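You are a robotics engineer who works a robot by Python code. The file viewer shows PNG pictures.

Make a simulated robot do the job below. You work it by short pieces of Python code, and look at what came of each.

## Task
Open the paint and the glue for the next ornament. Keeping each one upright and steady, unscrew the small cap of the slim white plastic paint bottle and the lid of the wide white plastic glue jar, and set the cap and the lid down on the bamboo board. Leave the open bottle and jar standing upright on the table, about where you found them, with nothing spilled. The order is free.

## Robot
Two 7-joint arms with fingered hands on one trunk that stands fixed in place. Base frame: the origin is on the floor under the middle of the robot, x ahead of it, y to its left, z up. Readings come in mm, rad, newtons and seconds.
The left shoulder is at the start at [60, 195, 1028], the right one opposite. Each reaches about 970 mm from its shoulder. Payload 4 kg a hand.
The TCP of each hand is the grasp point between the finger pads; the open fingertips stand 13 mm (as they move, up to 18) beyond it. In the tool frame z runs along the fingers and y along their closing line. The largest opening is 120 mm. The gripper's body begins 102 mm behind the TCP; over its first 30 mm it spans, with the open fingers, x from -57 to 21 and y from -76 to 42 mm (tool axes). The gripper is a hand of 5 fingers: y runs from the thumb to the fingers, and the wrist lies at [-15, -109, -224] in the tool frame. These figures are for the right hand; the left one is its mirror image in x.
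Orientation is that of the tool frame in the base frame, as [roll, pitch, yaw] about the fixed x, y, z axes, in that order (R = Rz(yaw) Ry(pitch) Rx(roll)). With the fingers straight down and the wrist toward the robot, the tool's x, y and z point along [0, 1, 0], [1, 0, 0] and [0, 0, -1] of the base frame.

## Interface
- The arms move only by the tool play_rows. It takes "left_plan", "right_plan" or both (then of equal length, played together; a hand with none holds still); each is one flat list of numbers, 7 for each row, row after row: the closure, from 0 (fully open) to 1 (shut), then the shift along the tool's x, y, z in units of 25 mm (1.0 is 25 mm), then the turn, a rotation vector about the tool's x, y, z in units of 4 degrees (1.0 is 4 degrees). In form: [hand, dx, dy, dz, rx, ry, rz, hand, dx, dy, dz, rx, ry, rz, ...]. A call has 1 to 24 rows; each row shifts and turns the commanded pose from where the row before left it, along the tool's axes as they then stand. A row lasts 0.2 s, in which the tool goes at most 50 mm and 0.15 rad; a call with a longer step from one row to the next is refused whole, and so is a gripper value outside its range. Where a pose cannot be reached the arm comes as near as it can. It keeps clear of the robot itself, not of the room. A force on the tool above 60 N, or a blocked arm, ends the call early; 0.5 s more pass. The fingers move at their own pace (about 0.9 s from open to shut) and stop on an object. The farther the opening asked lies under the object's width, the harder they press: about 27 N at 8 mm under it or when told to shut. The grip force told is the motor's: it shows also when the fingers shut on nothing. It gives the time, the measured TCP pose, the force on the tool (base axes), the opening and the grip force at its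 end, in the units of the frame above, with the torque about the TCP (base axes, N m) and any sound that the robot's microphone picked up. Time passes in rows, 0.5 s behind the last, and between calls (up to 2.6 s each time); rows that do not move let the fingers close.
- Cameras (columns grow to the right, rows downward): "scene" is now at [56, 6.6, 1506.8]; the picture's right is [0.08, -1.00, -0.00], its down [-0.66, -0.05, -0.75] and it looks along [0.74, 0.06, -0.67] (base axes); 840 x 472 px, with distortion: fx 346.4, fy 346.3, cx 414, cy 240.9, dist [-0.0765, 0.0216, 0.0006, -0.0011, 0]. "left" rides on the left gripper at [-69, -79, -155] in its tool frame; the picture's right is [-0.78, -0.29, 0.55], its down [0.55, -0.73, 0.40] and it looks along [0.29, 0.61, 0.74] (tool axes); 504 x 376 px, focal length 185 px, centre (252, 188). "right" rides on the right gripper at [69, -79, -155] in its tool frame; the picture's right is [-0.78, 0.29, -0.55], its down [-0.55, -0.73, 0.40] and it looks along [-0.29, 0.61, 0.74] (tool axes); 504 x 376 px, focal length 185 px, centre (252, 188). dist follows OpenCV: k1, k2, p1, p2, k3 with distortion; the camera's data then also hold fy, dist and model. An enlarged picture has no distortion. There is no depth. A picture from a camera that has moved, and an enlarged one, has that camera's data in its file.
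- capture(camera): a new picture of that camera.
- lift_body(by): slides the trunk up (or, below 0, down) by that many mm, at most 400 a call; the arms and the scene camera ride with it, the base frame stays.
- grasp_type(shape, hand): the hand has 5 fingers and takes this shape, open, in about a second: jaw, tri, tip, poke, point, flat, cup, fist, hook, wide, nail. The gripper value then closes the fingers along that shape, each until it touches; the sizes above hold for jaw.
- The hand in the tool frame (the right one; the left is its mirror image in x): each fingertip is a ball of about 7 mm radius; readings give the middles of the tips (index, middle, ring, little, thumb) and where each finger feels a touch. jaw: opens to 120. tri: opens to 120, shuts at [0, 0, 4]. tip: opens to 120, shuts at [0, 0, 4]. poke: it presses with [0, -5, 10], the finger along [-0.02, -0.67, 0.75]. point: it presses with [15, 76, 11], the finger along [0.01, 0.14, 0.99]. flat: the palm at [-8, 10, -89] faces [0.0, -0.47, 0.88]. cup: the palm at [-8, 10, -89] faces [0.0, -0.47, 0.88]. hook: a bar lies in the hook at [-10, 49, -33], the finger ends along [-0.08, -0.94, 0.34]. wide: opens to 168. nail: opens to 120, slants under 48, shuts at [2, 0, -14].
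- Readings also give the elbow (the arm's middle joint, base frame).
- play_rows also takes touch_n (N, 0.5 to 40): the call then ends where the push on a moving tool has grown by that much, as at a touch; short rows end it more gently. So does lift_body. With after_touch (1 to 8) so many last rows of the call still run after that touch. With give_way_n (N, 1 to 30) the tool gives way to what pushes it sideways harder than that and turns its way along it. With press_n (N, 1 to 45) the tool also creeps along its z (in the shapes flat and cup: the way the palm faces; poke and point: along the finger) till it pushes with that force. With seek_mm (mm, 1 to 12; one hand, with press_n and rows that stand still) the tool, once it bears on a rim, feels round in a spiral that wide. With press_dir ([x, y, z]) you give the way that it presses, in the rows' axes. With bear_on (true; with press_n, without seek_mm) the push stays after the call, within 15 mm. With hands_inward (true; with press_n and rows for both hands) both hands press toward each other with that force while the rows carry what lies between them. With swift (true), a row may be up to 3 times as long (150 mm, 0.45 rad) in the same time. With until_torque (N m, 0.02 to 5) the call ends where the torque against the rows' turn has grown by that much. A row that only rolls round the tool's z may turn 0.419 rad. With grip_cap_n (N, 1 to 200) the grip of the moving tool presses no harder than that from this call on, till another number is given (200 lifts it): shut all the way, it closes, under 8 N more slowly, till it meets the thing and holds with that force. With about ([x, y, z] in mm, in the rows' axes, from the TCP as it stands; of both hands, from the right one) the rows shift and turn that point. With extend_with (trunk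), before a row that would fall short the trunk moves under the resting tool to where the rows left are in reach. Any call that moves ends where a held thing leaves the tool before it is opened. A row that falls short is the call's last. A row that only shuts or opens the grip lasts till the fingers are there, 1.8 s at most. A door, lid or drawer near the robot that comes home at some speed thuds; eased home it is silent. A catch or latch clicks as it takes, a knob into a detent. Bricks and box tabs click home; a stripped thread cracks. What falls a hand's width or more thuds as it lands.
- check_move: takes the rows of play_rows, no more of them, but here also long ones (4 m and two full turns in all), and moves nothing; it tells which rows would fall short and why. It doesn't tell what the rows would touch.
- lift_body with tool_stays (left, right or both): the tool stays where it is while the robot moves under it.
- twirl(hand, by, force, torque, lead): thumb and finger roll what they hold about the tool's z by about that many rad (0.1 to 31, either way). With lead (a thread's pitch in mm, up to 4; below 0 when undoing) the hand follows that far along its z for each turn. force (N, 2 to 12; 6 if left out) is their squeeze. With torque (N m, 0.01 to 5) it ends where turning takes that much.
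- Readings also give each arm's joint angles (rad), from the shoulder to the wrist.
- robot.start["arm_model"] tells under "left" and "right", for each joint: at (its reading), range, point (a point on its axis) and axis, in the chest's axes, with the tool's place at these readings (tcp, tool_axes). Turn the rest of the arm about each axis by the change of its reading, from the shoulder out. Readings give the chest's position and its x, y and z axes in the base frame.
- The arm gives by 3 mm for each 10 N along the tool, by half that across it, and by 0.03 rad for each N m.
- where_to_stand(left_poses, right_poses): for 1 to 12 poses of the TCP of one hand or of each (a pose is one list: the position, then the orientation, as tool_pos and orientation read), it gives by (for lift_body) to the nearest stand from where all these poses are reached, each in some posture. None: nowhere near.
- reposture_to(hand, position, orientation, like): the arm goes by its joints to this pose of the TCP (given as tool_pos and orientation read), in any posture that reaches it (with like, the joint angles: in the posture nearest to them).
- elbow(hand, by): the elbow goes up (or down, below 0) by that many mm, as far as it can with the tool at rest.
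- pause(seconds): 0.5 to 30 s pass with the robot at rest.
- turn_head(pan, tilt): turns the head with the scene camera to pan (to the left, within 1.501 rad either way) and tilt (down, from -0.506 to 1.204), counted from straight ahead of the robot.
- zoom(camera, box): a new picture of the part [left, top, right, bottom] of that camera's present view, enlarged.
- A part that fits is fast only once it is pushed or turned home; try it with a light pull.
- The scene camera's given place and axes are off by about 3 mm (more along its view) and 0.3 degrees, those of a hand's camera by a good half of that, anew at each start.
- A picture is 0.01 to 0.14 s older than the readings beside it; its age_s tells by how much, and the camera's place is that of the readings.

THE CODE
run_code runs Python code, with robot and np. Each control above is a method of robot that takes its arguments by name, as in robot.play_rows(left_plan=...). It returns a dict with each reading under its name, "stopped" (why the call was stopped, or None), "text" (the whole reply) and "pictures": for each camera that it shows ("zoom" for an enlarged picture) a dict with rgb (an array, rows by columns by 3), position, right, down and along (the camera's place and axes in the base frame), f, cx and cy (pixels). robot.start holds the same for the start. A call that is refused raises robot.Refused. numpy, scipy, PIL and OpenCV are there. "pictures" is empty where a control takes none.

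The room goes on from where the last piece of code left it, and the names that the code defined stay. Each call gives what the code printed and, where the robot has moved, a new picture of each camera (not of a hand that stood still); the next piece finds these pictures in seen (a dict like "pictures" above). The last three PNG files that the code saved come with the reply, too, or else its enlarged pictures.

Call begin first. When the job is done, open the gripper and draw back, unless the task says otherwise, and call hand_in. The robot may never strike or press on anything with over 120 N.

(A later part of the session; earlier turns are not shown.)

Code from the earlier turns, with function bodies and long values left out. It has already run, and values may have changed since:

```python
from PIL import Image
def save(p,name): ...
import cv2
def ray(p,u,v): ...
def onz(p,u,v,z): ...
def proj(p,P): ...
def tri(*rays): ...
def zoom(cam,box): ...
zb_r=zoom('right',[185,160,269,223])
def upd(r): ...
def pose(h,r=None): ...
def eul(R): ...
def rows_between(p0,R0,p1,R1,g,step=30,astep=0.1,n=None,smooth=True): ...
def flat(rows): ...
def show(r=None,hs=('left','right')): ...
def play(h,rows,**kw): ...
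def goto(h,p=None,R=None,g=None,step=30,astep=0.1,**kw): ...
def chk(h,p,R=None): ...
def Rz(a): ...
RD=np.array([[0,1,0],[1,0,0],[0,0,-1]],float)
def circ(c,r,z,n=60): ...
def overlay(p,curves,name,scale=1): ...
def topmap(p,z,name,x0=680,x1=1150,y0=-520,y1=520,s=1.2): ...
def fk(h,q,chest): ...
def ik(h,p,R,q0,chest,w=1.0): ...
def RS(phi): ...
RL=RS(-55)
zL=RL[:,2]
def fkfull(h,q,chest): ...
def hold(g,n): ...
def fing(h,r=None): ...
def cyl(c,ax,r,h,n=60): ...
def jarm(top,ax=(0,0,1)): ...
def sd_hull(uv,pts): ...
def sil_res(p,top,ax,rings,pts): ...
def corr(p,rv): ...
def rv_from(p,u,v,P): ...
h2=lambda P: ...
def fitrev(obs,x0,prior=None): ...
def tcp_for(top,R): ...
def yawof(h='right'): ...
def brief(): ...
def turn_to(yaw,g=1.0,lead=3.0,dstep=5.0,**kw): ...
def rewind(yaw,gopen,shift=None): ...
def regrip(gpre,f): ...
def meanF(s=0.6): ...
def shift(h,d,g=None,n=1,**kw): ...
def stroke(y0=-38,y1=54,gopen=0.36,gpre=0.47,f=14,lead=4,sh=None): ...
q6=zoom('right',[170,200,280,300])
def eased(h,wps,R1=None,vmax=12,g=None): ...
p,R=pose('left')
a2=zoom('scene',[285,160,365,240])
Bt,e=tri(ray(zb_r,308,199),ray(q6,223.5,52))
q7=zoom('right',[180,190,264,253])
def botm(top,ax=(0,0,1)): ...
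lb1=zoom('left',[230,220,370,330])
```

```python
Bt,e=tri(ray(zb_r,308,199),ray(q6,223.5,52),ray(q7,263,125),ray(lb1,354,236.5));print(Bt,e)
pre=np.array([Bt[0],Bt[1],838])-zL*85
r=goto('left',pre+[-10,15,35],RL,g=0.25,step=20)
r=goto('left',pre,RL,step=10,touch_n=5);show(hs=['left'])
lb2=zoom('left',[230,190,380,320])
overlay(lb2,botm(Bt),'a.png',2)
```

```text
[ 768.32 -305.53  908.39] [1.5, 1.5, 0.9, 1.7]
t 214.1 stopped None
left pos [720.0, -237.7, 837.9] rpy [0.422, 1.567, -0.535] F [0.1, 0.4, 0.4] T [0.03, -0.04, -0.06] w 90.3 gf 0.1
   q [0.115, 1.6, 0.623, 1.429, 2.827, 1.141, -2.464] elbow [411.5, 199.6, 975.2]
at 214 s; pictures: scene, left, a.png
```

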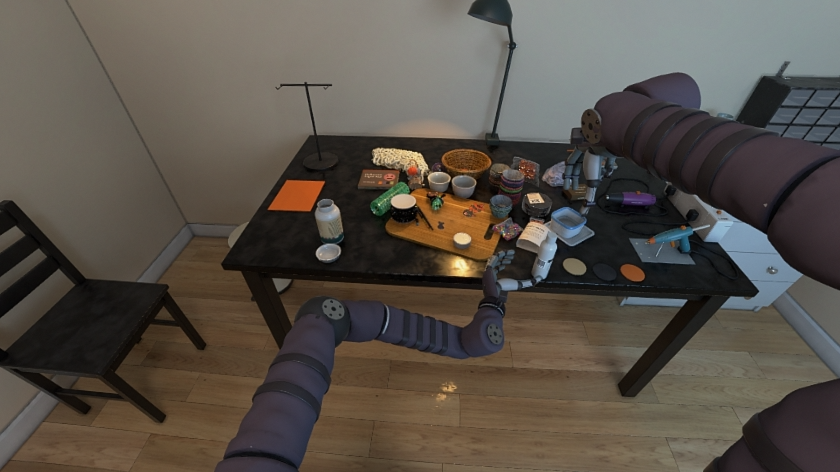

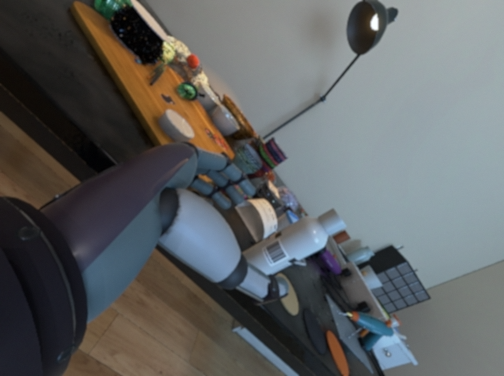

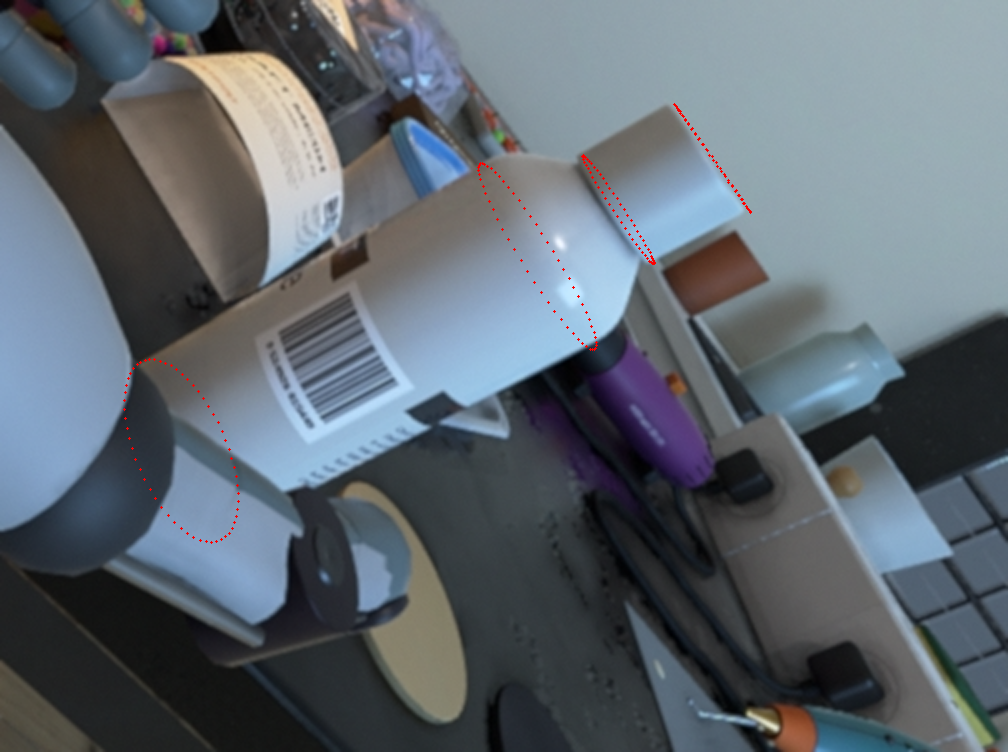

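```python
B0=np.array([768.3,-305.4,908])
r=goto('left',np.array([B0[0],B0[1],840])-zL*30,RL,step=9,touch_n=3)
r=goto('left',np.array([B0[0],B0[1],840])+zL*1,RL,step=6,touch_n=3);show(hs=['left'])
lb3=zoom('left',[200,150,370,320]);q8=zoom('right',[170,180,270,255])
overlay(lb3,botm(B0),'a.png',2);overlay(q8,botm(B0),'b.png',2)
p,R=pose('left');print(R.T@(B0-p))
```

```text
t 218.3 stopped None
left pos [769.2, -305.1, 840.1] rpy [-1.077, 1.569, -2.038] F [0.2, 0.4, 0.0] T [0.0, 0.01, 0.0] w 90.3 gf 0.2
   q [-0.054, 1.752, 0.714, 1.028, 2.854, 0.941, -2.494] elbow [400.3, 123.4, 943.1]
[-67.9   -1.02  -0.21]
at 218 s; pictures: scene, left, a.png, b.png
```

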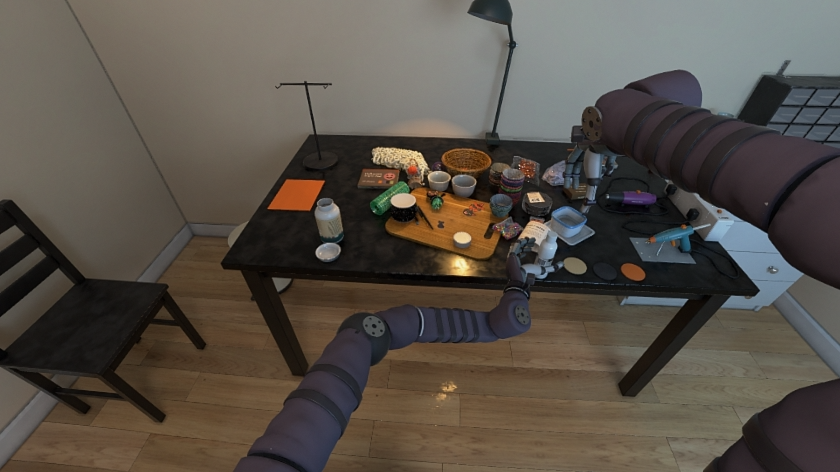

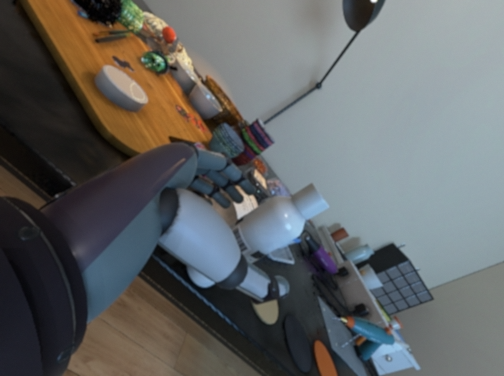

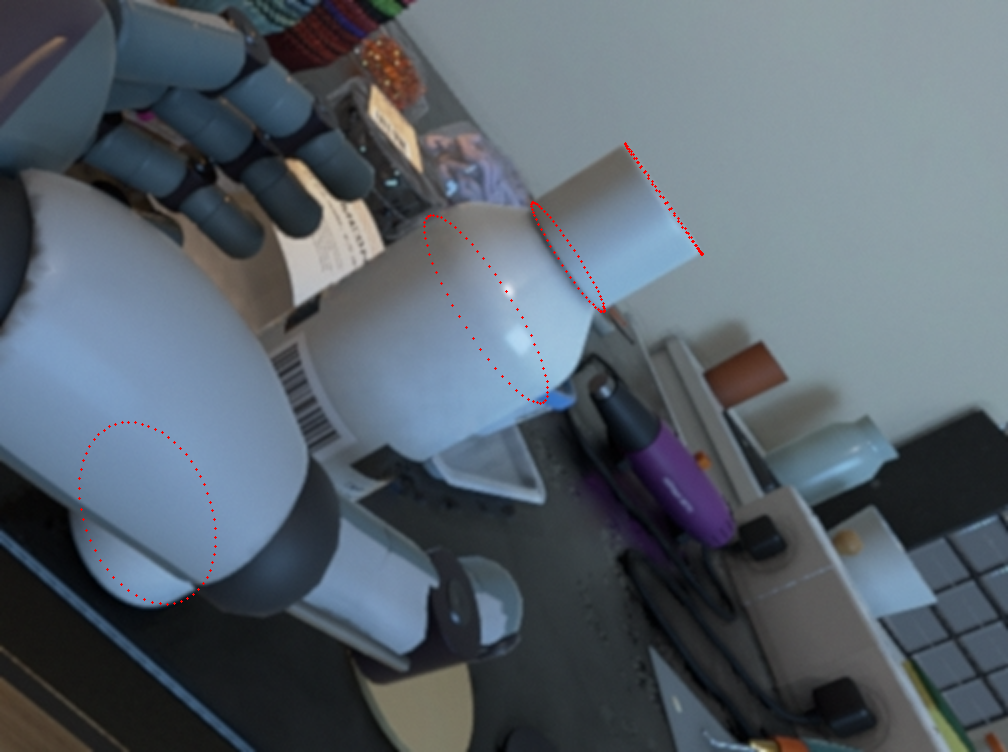

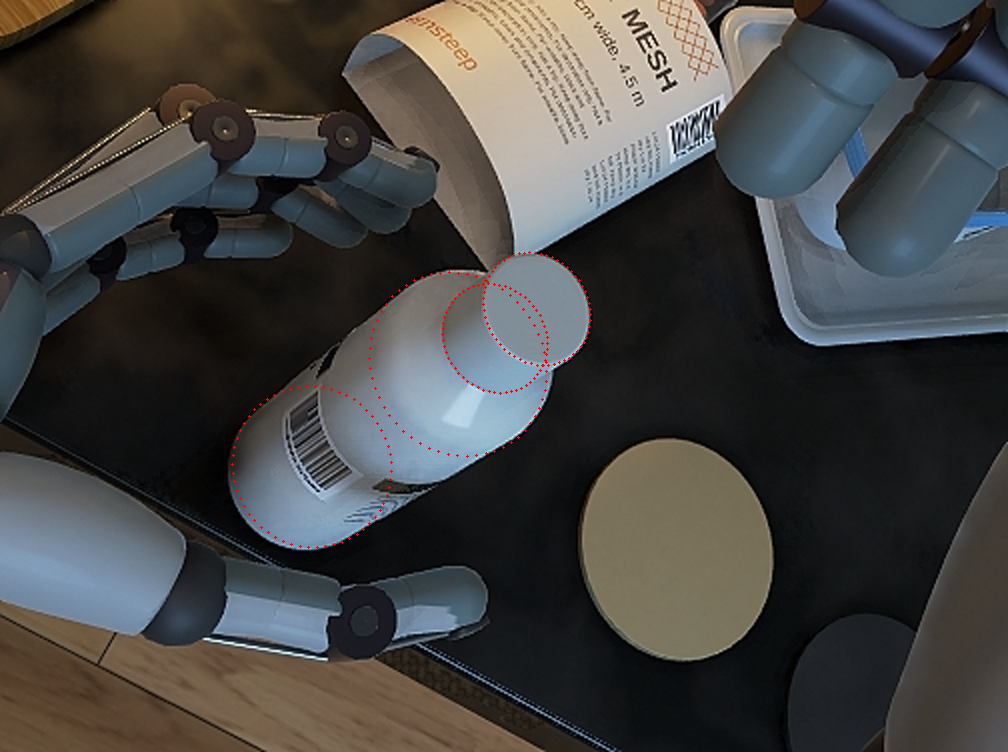

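```python
r=play('left',hold(0.4,1)+hold(0.52,1))
r=play('left',hold(1.0,5),grip_cap_n=4);show(hs=['left']);fing('left')
r=play('left',hold(1.0,2),grip_cap_n=10)
r=play('left',hold(1.0,4),grip_cap_n=22);show(hs=['left']);fing('left')
lb4=zoom('left',[200,150,370,320]);q9=zoom('right',[170,180,270,255])
overlay(lb4,botm(B0),'a.png',2);overlay(q9,botm(B0),'b.png',2)
```

```text
t 222.5 stopped None
left pos [769.3, -304.8, 840.3] rpy [-0.216, 1.57, -1.176] F [0.2, -0.1, 0.3] T [0.0, -0.03, 0.03] w 36.2 gf 4.1
   q [-0.054, 1.751, 0.714, 1.03, 2.855, 0.942, -2.494] elbow [400.3, 123.4, 943.1]
left tips [[-6.0, 22.6, 5.5], [10.5, 22.7, 4.6], [27.2, 22.3, 1.4], [42.2, 20.3, -14.8], [-0.9, -30.9, 3.4]] touch [[-5.9, 16.2, 5.4], [11.3, 16.7, 5.4], [28.0, 17.1, 1.6], None, [0.4, -24.3, 3.8]] meanF [-0.07, -0.03, 0.08]
t 224.0 stopped None
left pos [769.4, -304.8, 840.4] rpy [-0.216, 1.57, -1.176] F [0.2, 0.8, -0.6] T [0.05, -0.04, 0.0] w 32.2 gf 21.9
   q [-0.054, 1.751, 0.714, 1.028, 2.854, 0.942, -2.494] elbow [400.3, 123.4, 943.1]
left tips [[-6.3, 21.9, 4.7], [11.0, 22.2, 5.9], [27.9, 22.1, -0.3], [41.4, 17.8, -14.6], [-0.2, -29.5, 4.5]] touch [[-6.0, 18.4, 5.1], [11.0, 17.9, 5.0], [27.9, 16.8, -0.1], None, [0.4, -24.4, 3.6]] meanF [0.28, 0.01, -0.03]
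at 224 s; pictures: scene, left, a.png, b.png
```

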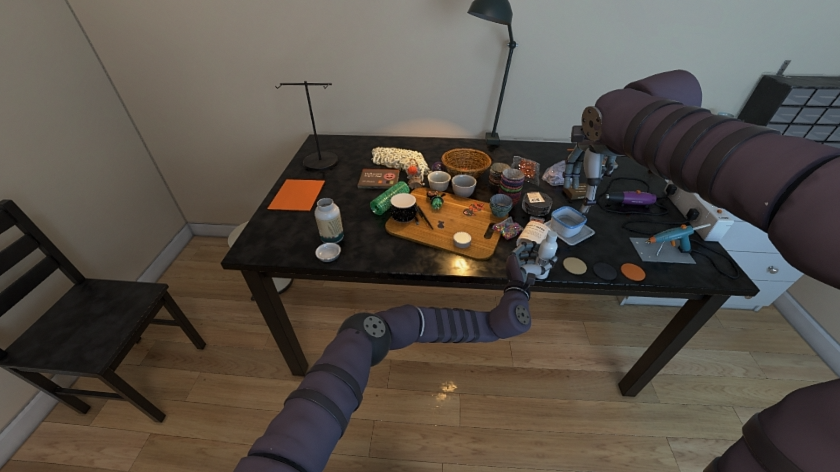

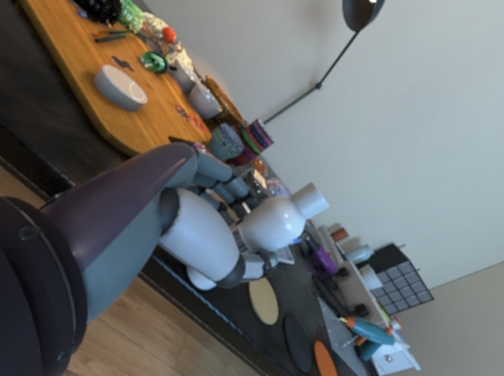

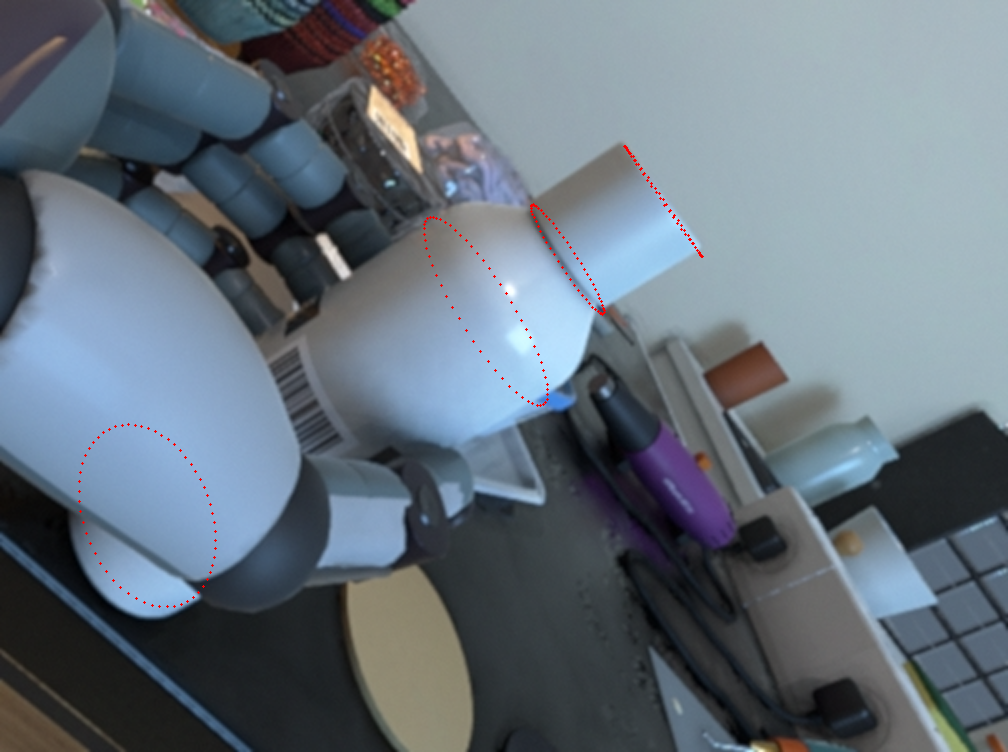

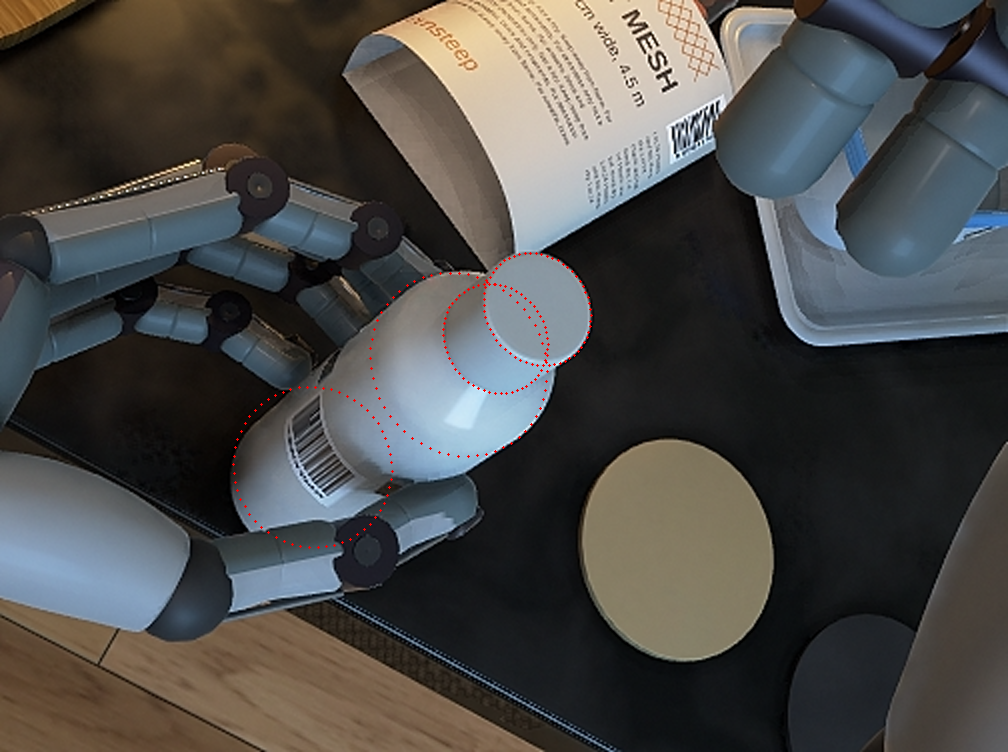

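```python
r=goto('right',[768,-305,990],Rz(-15)@RD,g=0.5,step=20)
c1=zoom('right',[190,200,274,263])
r=goto('right',[768,-305,940],Rz(-68)@RD,g=0.5,step=10);show(hs=['right'])
c2=zoom('right',[190,200,274,263])
p,R=pose('right')
rows=rows_between(p,R,np.array([768,-305,902.]),Rz(-68)@RD,0.5,n=2)+[[0.5,0,0,0,0,0,-1.5]]*22
print(robot.check_move(right_plan=flat(rows))['text'])
overlay(c1,botm(B0)[:2],'a.png',2);overlay(c2,botm(B0)[:2],'b.png',2)
```

```text
t 229.5 stopped None
right pos [769.3, -304.8, 940.4] rpy [3.137, 0.01, 0.38] F [-0.6, -0.6, 0.4] T [-0.02, 0.01, -0.04] w 59.9 gf 0.2
   q [-0.222, 0.874, -0.204, 1.103, -0.908, 1.161, 1.623] elbow [349.0, -212.0, 1215.4]
every row is in reach
right fingertips at the last pose, as now bent (base frame): [[775.0, -268.0, 897.0], [791.0, -276.0, 897.0], [784.0, -325.0, 968.0], [795.0, -332.0, 975.0], [751.0, -340.0, 898.0]]
at 229 s; pictures: scene, right, a.png, b.png
```

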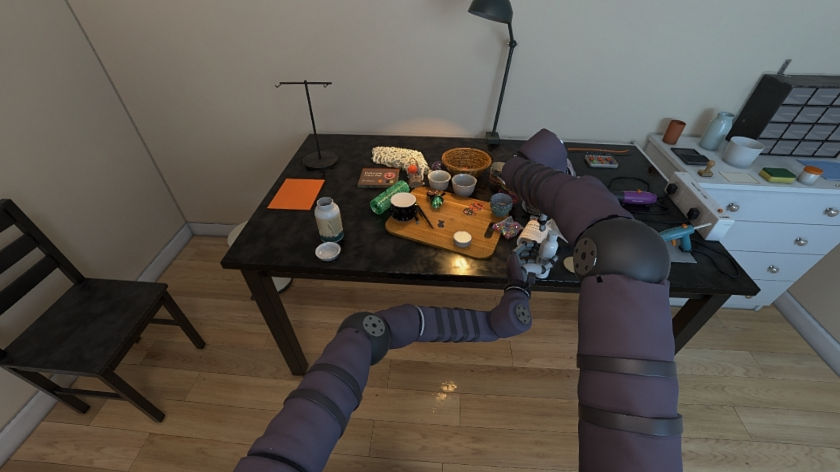

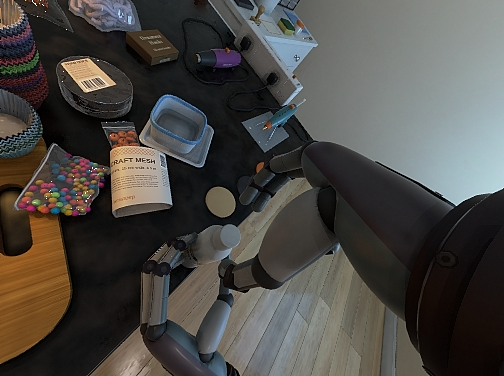

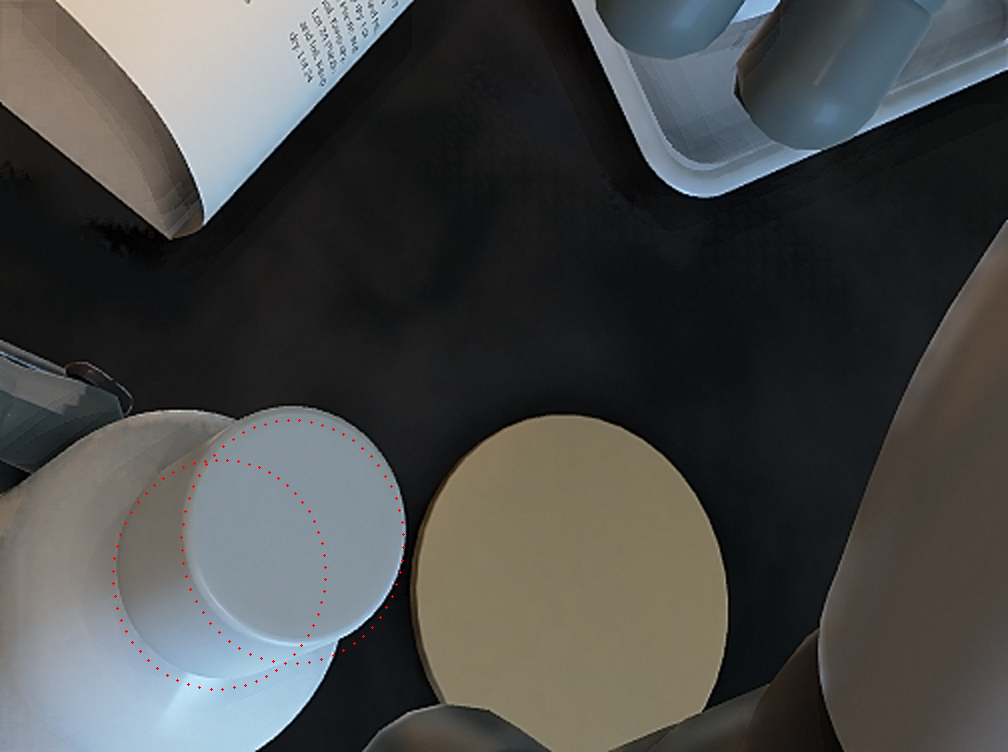

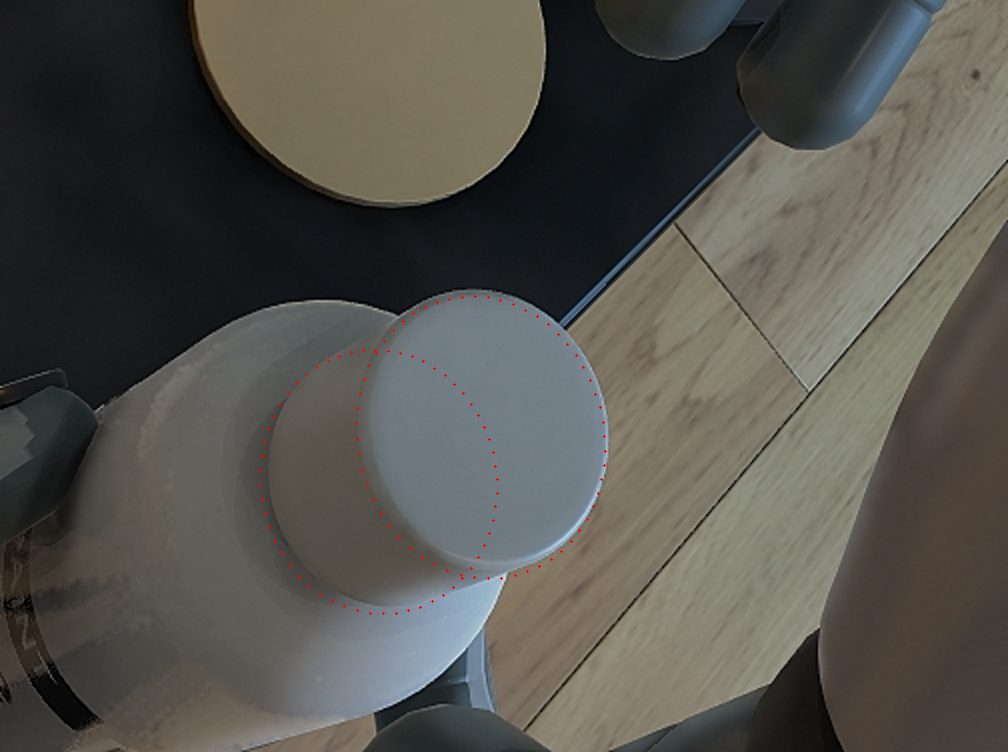

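```python
print(onz(c1,148,262.5,908),onz(c2,243.5,214.5,908))
r=goto('right',[769,-305.6,902.5],Rz(-68)@RD,step=5,touch_n=3);brief()
c3=zoom('right',[190,190,290,275])
overlay(c3,botm(B0)[:2],'a.png',2)
r=play('right',hold(0.68,1))
r=play('right',hold(1.0,4),grip_cap_n=5);brief();fing('right')
```

```text
[ 769.7  -305.26  908.  ] [ 768.37 -305.92  908.  ]
t 231.5 yaw -68.2 R [768.1, -306.1, 902.4] F [0.0, -0.6, -0.1] T [-0.01, 0.0, 0.0] w 59.9 | L [769.4, -304.9, 840.5] F [-0.4, -0.2, 2.0] T [0.0, -0.02, 0.03] w 32.0 []
t 234.9 yaw -68.2 R [768.1, -306.2, 902.5] F [-0.5, 0.5, 0.4] T [0.05, 0.0, -0.01] w 19.6 | L [769.4, -304.9, 840.5] F [0.1, 0.2, 2.2] T [-0.01, -0.01, 0.0] w 32.0 []
right tips [[7.9, 15.9, 5.4], [-7.8, 16.6, 5.1], [-23.9, -9.1, -74.7], [-36.5, -10.3, -78.7], [-0.4, -19.8, 3.4]] touch [[6.9, 11.2, 4.1], [-5.6, 12.2, 5.1], None, None, [-0.4, -12.8, 3.7]] meanF [0.11, -0.05, 0.03]
at 235 s; pictures: scene, right, a.png
```

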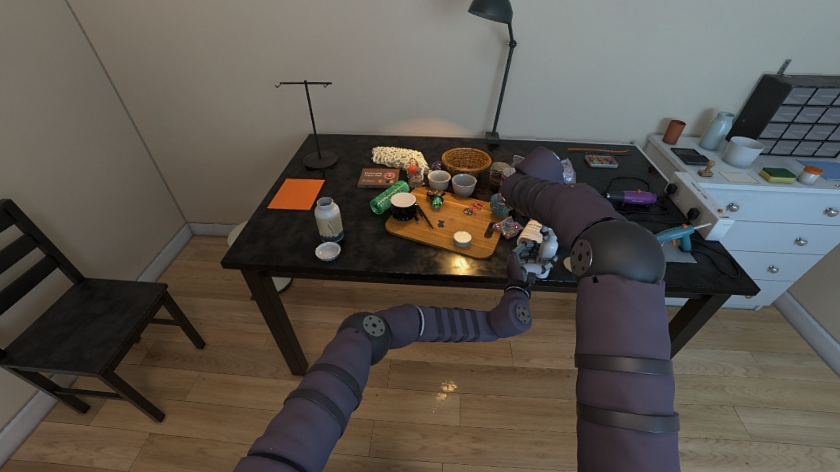

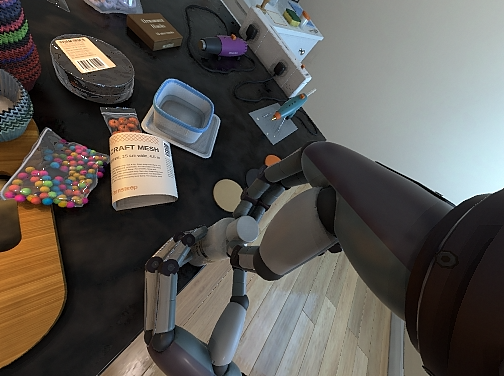

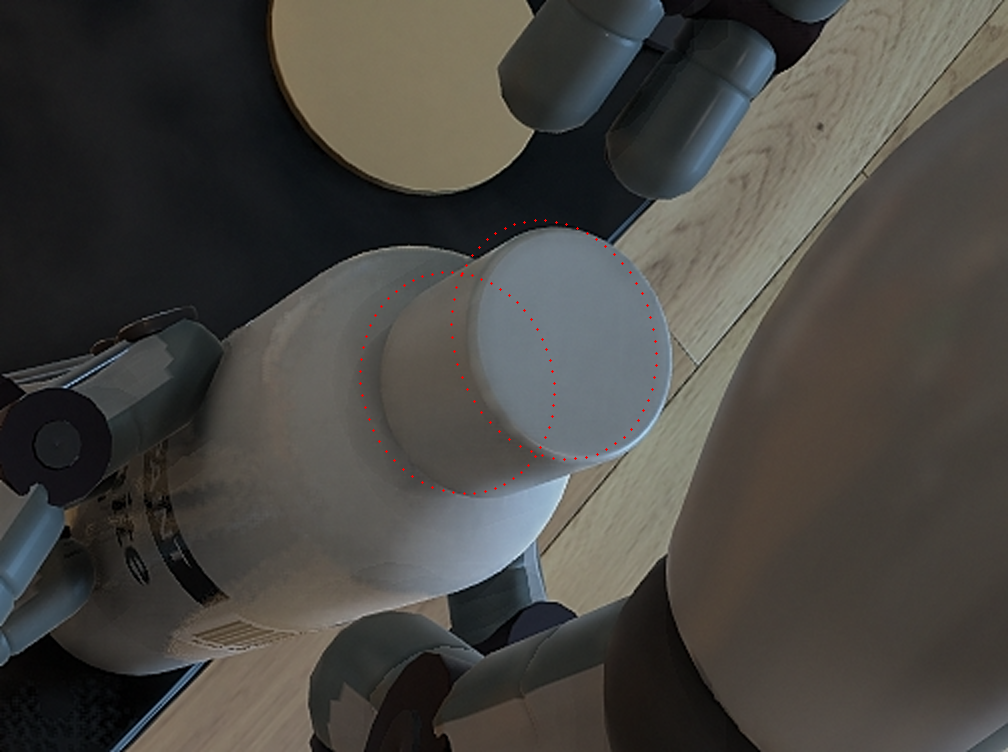

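```python
r=play('right',hold(1.0,4),grip_cap_n=27);brief();fing('right')
c4=zoom('right',[170,180,300,290]);lb5=zoom('left',[200,150,370,320])
for i in range(4):
    r=play('right',[[1,0,0,0,0,0,-0.6]]*3);brief();fing('right')
fing('left')
c5=zoom('right',[170,180,300,290]);lb6=zoom('left',[200,150,370,320])
def pair(a,b,name): Image.fromarray(np.hstack([a['rgb'],b['rgb']]).astype(np.uint8)).save(name)
pair(c4,c5,'a.png');pair(lb5,lb6,'b.png')
```

```text
t 236.0 yaw -68.2 R [768.0, -306.3, 902.4] F [0.6, 0.2, -0.2] T [-0.06, 0.04, -0.02] w 15.9 | L [769.6, -305.1, 840.5] F [-0.7, -0.2, 1.9] T [0.02, -0.05, 0.01] w 32.0 []
right tips [[8.9, 15.1, 3.5], [-8.5, 16.5, 5.5], [-24.1, -6.4, -77.7], [-38.5, -6.8, -84.4], [-0.4, -17.0, 3.9]] touch [[6.9, 11.2, 4.6], [-6.9, 11.4, 8.4], None, None, [-0.3, -12.2, 3.5]] meanF [-0.01, 0.05, -0.03]
t 237.2 yaw -61.0 R [768.4, -306.0, 902.3] F [-1.0, -0.8, 1.3] T [-0.05, 0.03, -0.08] w 15.8 | L [768.3, -303.8, 841.3] F [2.3, -0.9, 2.6] T [-0.01, 0.01, 0.03] w 32.2 []
right tips [[8.9, 15.8, 3.9], [-9.7, 14.8, 5.1], [-24.1, -6.4, -77.7], [-38.5, -6.8, -84.4], [2.2, -16.1, 4.4]] touch [[7.5, 11.6, 4.7], [-5.5, 11.5, 8.9], None, None, [1.4, -12.1, 4.1]] meanF None
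t 238.2 yaw -54.1 R [768.3, -306.0, 902.3] F [-1.3, -0.8, 1.2] T [-0.12, 0.03, -0.23] w 14.8 | L [768.8, -303.4, 841.3] F [0.3, -0.1, 2.4] T [-0.01, 0.03, 0.23] w 32.1 []
right tips [[9.0, 14.8, 4.7], [-9.6, 15.0, 3.3], [-23.4, -6.1, -78.4], [-38.5, -6.8, -84.4], [3.5, -16.6, 3.6]] touch [[7.0, 12.3, 3.5], [-6.4, 12.1, 10.2], None, None, [2.5, -12.9, 3.7]] meanF None
t 239.4 yaw -46.9 R [768.1, -306.2, 902.3] F [-2.6, 0.4, 0.4] T [-0.12, 0.1, -0.34] w 15.1 | L [770.9, -303.3, 840.6] F [3.4, 0.3, 1.9] T [0.04, -0.02, 0.31] w 31.1 []
right tips [[9.0, 14.8, 4.7], [-8.5, 15.0, 3.7], [-23.4, -6.1, -78.4], [-38.5, -6.8, -84.4], [3.0, -17.3, 4.2]] touch [[6.6, 11.9, 4.7], [-4.9, 10.3, 10.0], None, None, [3.2, -12.1, 3.9]] meanF None
t 240.6 yaw -39.7 R [768.5, -305.8, 902.6] F [-3.2, 0.4, 0.1] T [-0.07, 0.04, -0.37] w 14.9 | L [769.3, -304.2, 841.4] F [2.5, 0.2, 2.2] T [0.09, 0.05, 0.33] w 30.5 []
right tips [[8.6, 14.8, 3.7], [-9.5, 15.2, 5.1], [-23.4, -6.1, -78.4], [-38.5, -6.8, -84.4], [3.0, -17.3, 4.2]] touch [[6.0, 10.8, 3.3], [-6.1, 11.2, 7.6], None, None, [2.2, -12.5, 3.8]] meanF None
left tips [[-6.0, 20.7, 4.7], [11.6, 20.4, 3.2], [27.9, 22.1, -0.3], [41.4, 17.8, -14.6], [-0.2, -29.5, 4.5]] touch [[-6.8, 17.2, 3.5], [11.4, 16.9, 3.1], [28.0, 17.4, 0.5], None, [0.2, -25.5, 3.9]] meanF None
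at 241 s; pictures: scene, right, a.png, b.png
```

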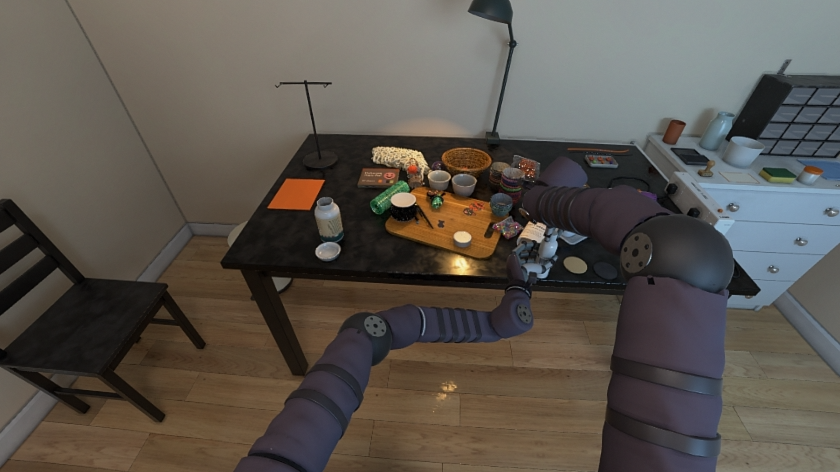

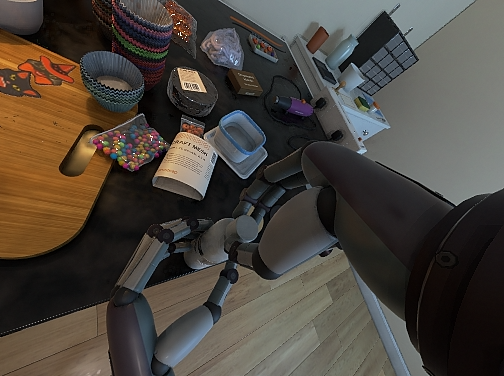

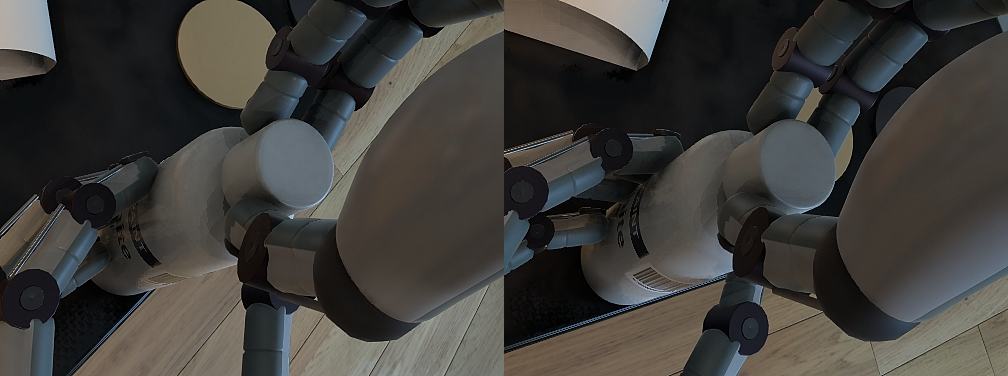

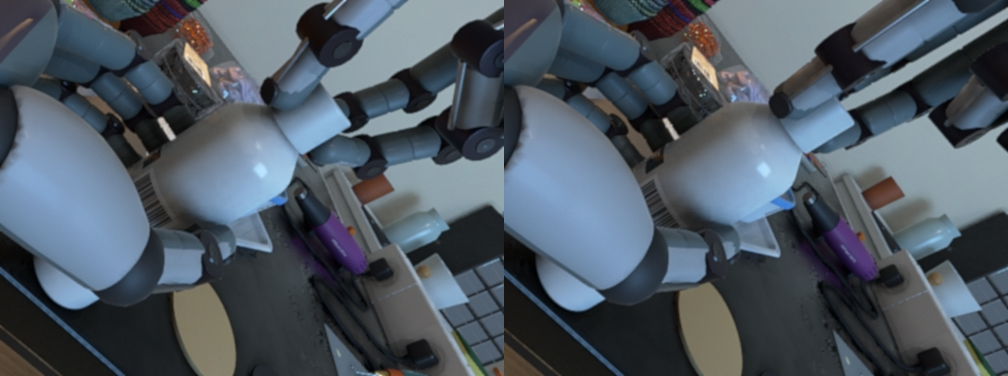

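```python
r=play('left',hold(1.0,3),grip_cap_n=35);show(hs=['left']);fing('left')
for i in range(3):
    r=play('right',[[1,0,0,0,0,0,-0.6]]*3);brief();fing('right')
fing('left')
c6=zoom('right',[170,180,300,290]);lb7=zoom('left',[200,150,370,320])
pair(c5,c6,'a.png');pair(lb6,lb7,'b.png')
```

```text
t 241.4 stopped None
left pos [769.0, -304.5, 841.3] rpy [-2.525, 1.566, 2.814] F [2.8, -0.7, 2.8] T [0.11, 0.03, 0.38] w 28.8 gf 27.1
   q [-0.061, 1.751, 0.721, 1.035, 2.882, 0.96, -2.517] elbow [397.6, 123.2, 941.4]
left tips [[-5.9, 21.3, 4.1], [11.6, 20.4, 3.2], [27.9, 22.1, -0.3], [41.4, 17.8, -14.6], [-0.2, -29.5, 4.5]] touch [[-6.5, 17.2, 2.7], [10.8, 17.0, 2.8], [27.5, 17.4, -0.1], [42.1, 13.5, -12.6], [0.5, -24.7, 3.4]] meanF [2.85, -0.84, 2.33]
t 242.3 yaw -33.0 R [768.1, -306.1, 902.4] F [-2.6, 0.9, -0.2] T [-0.04, 0.05, -0.45] w 15.2 | L [769.6, -305.9, 840.9] F [3.0, -2.4, 1.9] T [0.1, 0.04, 0.45] w 28.6 []
right tips [[8.6, 14.8, 3.7], [-9.5, 15.2, 5.1], [-23.4, -6.1, -78.4], [-38.5, -6.8, -84.4], [4.4, -17.2, 4.0]] touch [[5.2, 10.6, 3.1], [-5.7, 10.1, 8.5], None, None, [2.1, -13.1, 4.7]] meanF None
t 243.3 yaw -25.7 R [767.6, -305.8, 901.4] F [-3.5, 0.4, -0.1] T [-0.04, 0.09, -0.47] w 15.3 | L [769.7, -305.8, 840.8] F [3.6, -1.3, 1.7] T [0.03, 0.07, 0.45] w 28.3 []
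right tips [[8.6, 14.8, 3.7], [-8.9, 14.7, 4.1], [-23.4, -6.1, -78.4], [-38.5, -6.8, -84.4], [3.0, -17.3, 3.9]] touch [[6.9, 10.7, 3.3], [-6.8, 11.4, 9.2], None, None, [3.3, -12.4, 4.7]] meanF None
t 244.3 yaw -18.7 R [767.5, -305.7, 901.5] F [-2.6, 1.7, 1.1] T [-0.1, 0.03, -0.46] w 15.3 | L [769.8, -305.7, 840.8] F [2.6, -1.7, 2.9] T [0.1, 0.06, 0.49] w 28.3 []
right tips [[8.6, 14.8, 3.7], [-9.2, 14.5, 4.3], [-23.4, -6.1, -78.4], [-38.5, -6.8, -84.4], [3.7, -16.4, 4.7]] touch [[6.4, 11.6, 4.1], [-5.7, 10.7, 8.3], None, None, [2.7, -12.0, 4.0]] meanF None
left tips [[-7.0, 20.4, 4.2], [11.6, 20.4, 3.2], [26.8, 21.8, -0.1], [41.9, 17.0, -15.0], [-0.2, -29.5, 4.5]] touch [[-7.1, 17.0, 3.6], [10.4, 16.3, 2.9], [26.1, 16.4, -1.2], [41.9, 13.9, -13.0], [0.1, -25.0, 3.0]] meanF None
at 244 s; pictures: scene, right, a.png, b.png
```

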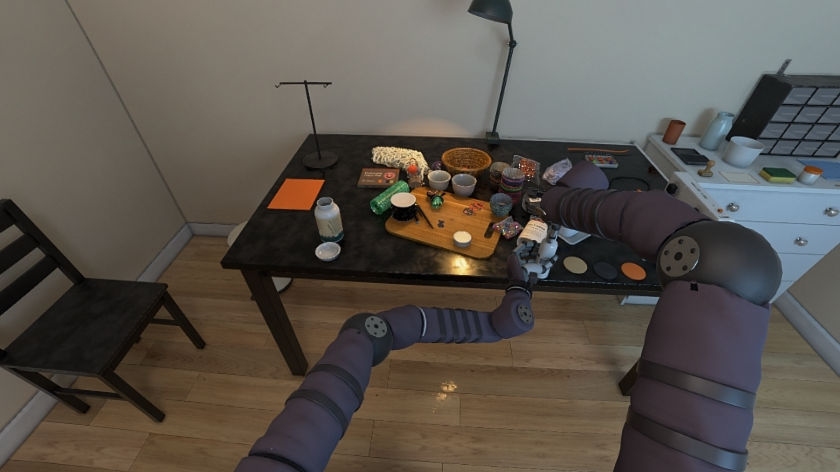

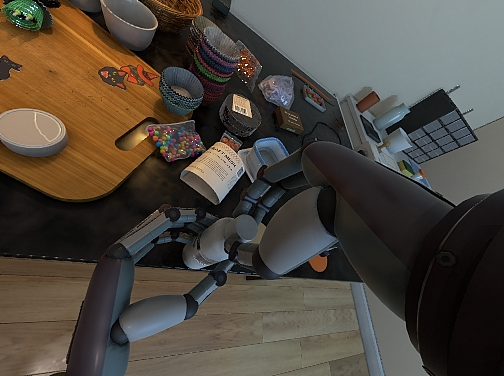

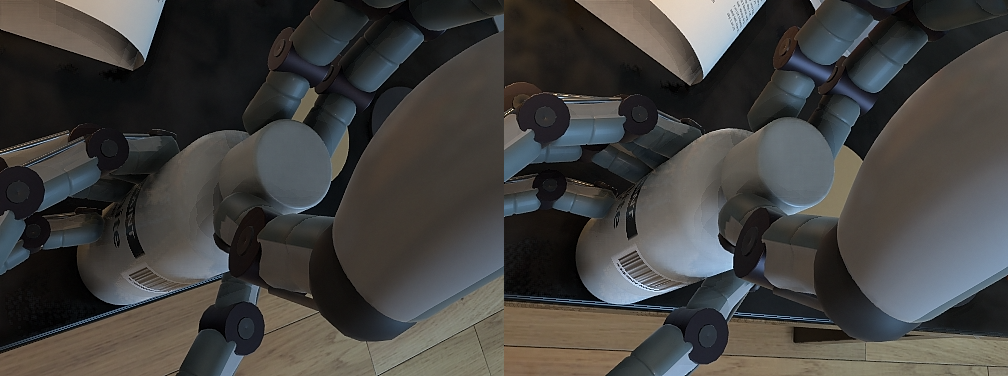

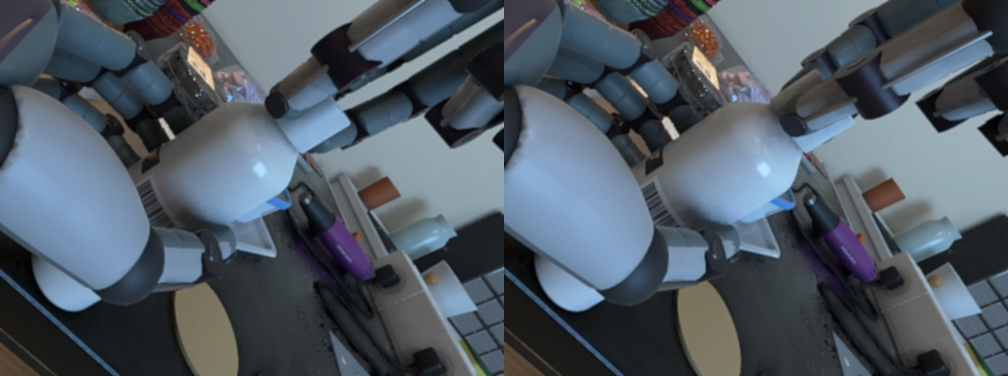

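```python
def enh(p,box):
    im=np.asarray(p['rgb']).astype(np.float32).mean(2)[box[1]:box[3],box[0]:box[2]]
    d=cv2.GaussianBlur(im,(0,0),1.2)-cv2.GaussianBlur(im,(0,0),10)
    return cv2.resize(np.clip(128+d*30,0,255).astype(np.uint8),None,fx=2,fy=2)
d0=zoom('right',[200,200,284,263]);e0=zoom('left',[215,170,335,290])
r=play('right',[[1,0,0,0,0,0,-0.6]]*5);brief();fing('right')
d1=zoom('right',[200,200,284,263]);e1=zoom('left',[215,170,335,290])
bx=(130,60,390,300)
Image.fromarray(np.hstack([enh(d0,bx),enh(d1,bx)])).save('a.png');pair(d0,d1,'b.png');pair(e0,e1,'c.png')
```

```text
t 245.8 yaw -5.7 R [768.1, -304.6, 903.0] F [-1.9, 2.9, 0.6] T [0.05, 0.0, 0.01] w 13.8 | L [769.2, -307.3, 840.4] F [3.7, -3.5, 2.6] T [0.16, -0.01, 0.0] w 27.6 []
right tips [[7.8, 11.0, 2.5], [-9.5, 18.2, 5.0], [-23.4, -6.1, -78.4], [-38.5, -6.8, -84.4], [-13.5, -15.5, 1.5]] touch [[4.2, 7.7, 3.0], [-8.0, 14.3, 5.4], None, None, [-11.8, -11.5, 1.8]] meanF None
at 246 s; pictures: scene, right, a.png, b.png, c.png
```

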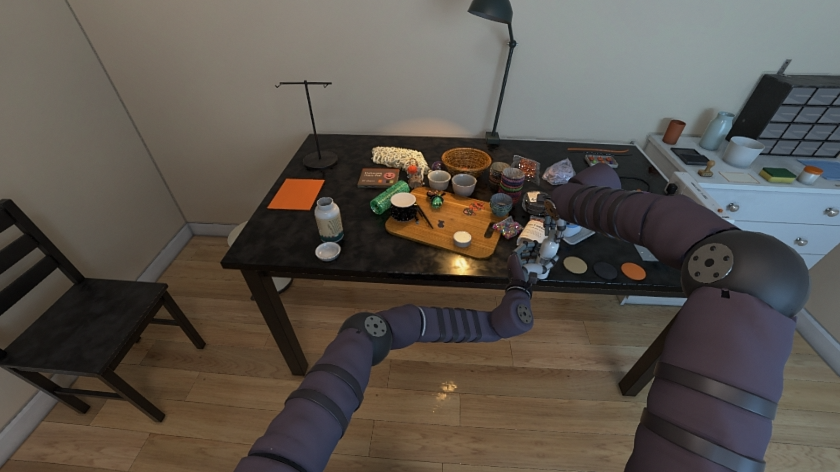

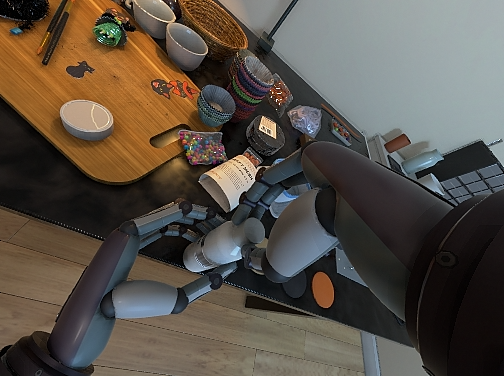

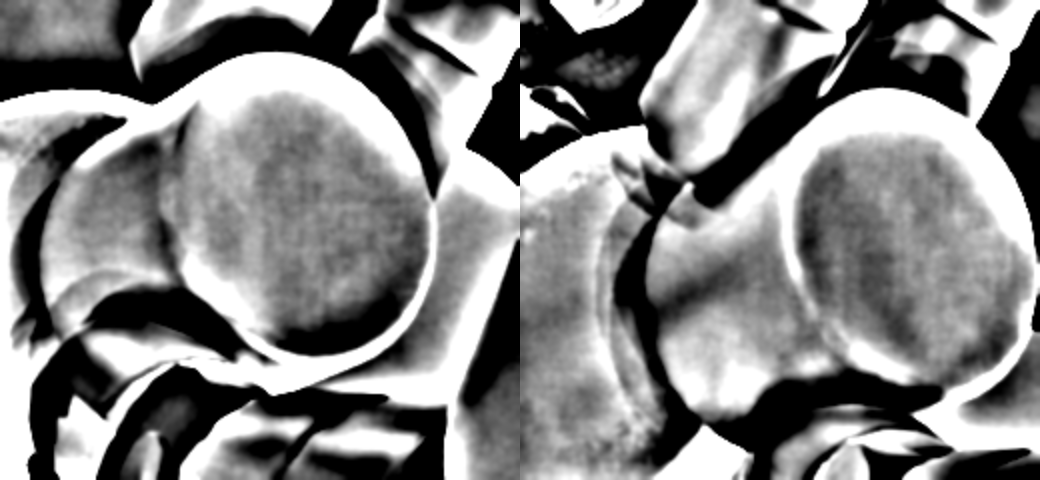

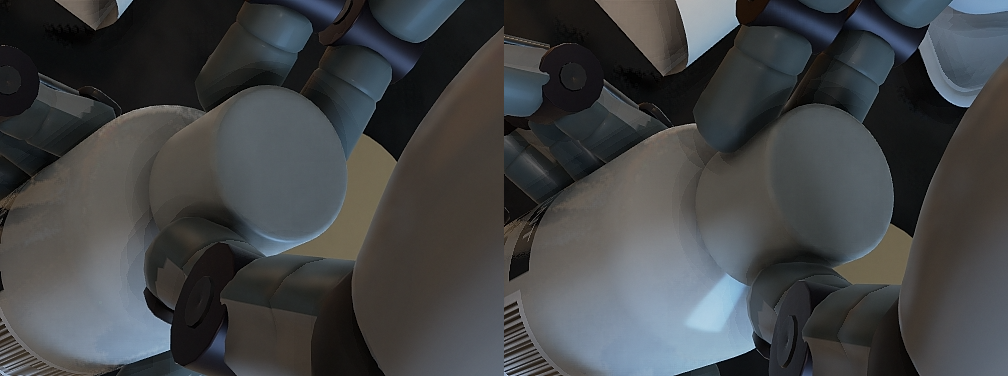

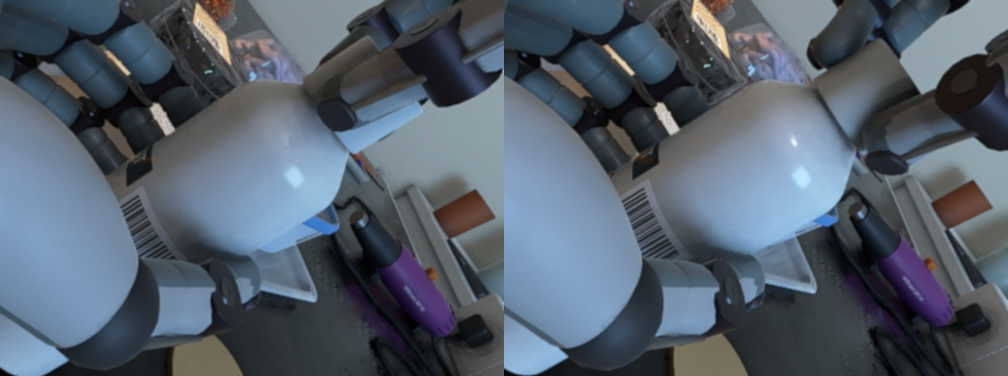

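```python
r=play('right',hold(1.0,2),grip_cap_n=6)
r=play('right',hold(0.56,2));brief()
turn_to(-68,g=0.56,lead=0,dstep=8);brief();fing('left')
c7=zoom('right',[170,180,300,290]);lb8=zoom('left',[180,150,370,320])
overlay(c7,botm(B0),'a.png',2);overlay(lb8,botm(B0),'b.png',2)
```

```text
t 248.1 yaw -5.7 R [768.9, -306.0, 903.2] F [-0.4, 0.4, 0.0] T [0.01, -0.02, 0.0] w 53.6 | L [768.6, -304.3, 841.7] F [-0.6, 0.2, 1.3] T [0.03, 0.0, -0.02] w 27.5 []
t 250.3 yaw -67.9 R [767.9, -305.7, 903.2] F [-0.4, 0.4, 0.6] T [0.07, 0.01, 0.0] w 53.5 | L [768.4, -304.2, 841.7] F [0.2, -0.4, 1.0] T [0.02, -0.06, 0.02] w 27.5 []
left tips [[-6.1, 22.0, 4.6], [11.1, 21.5, 4.7], [27.7, 21.7, -0.1], [42.4, 16.8, -16.3], [0.3, -28.4, 4.6]] touch [[-6.2, 18.1, 2.7], [11.4, 17.1, 3.0], [28.0, 17.2, 0.1], [41.7, 13.8, -12.6], [-0.3, -24.0, 3.4]] meanF None
at 250 s; pictures: scene, right, a.png, b.png
```

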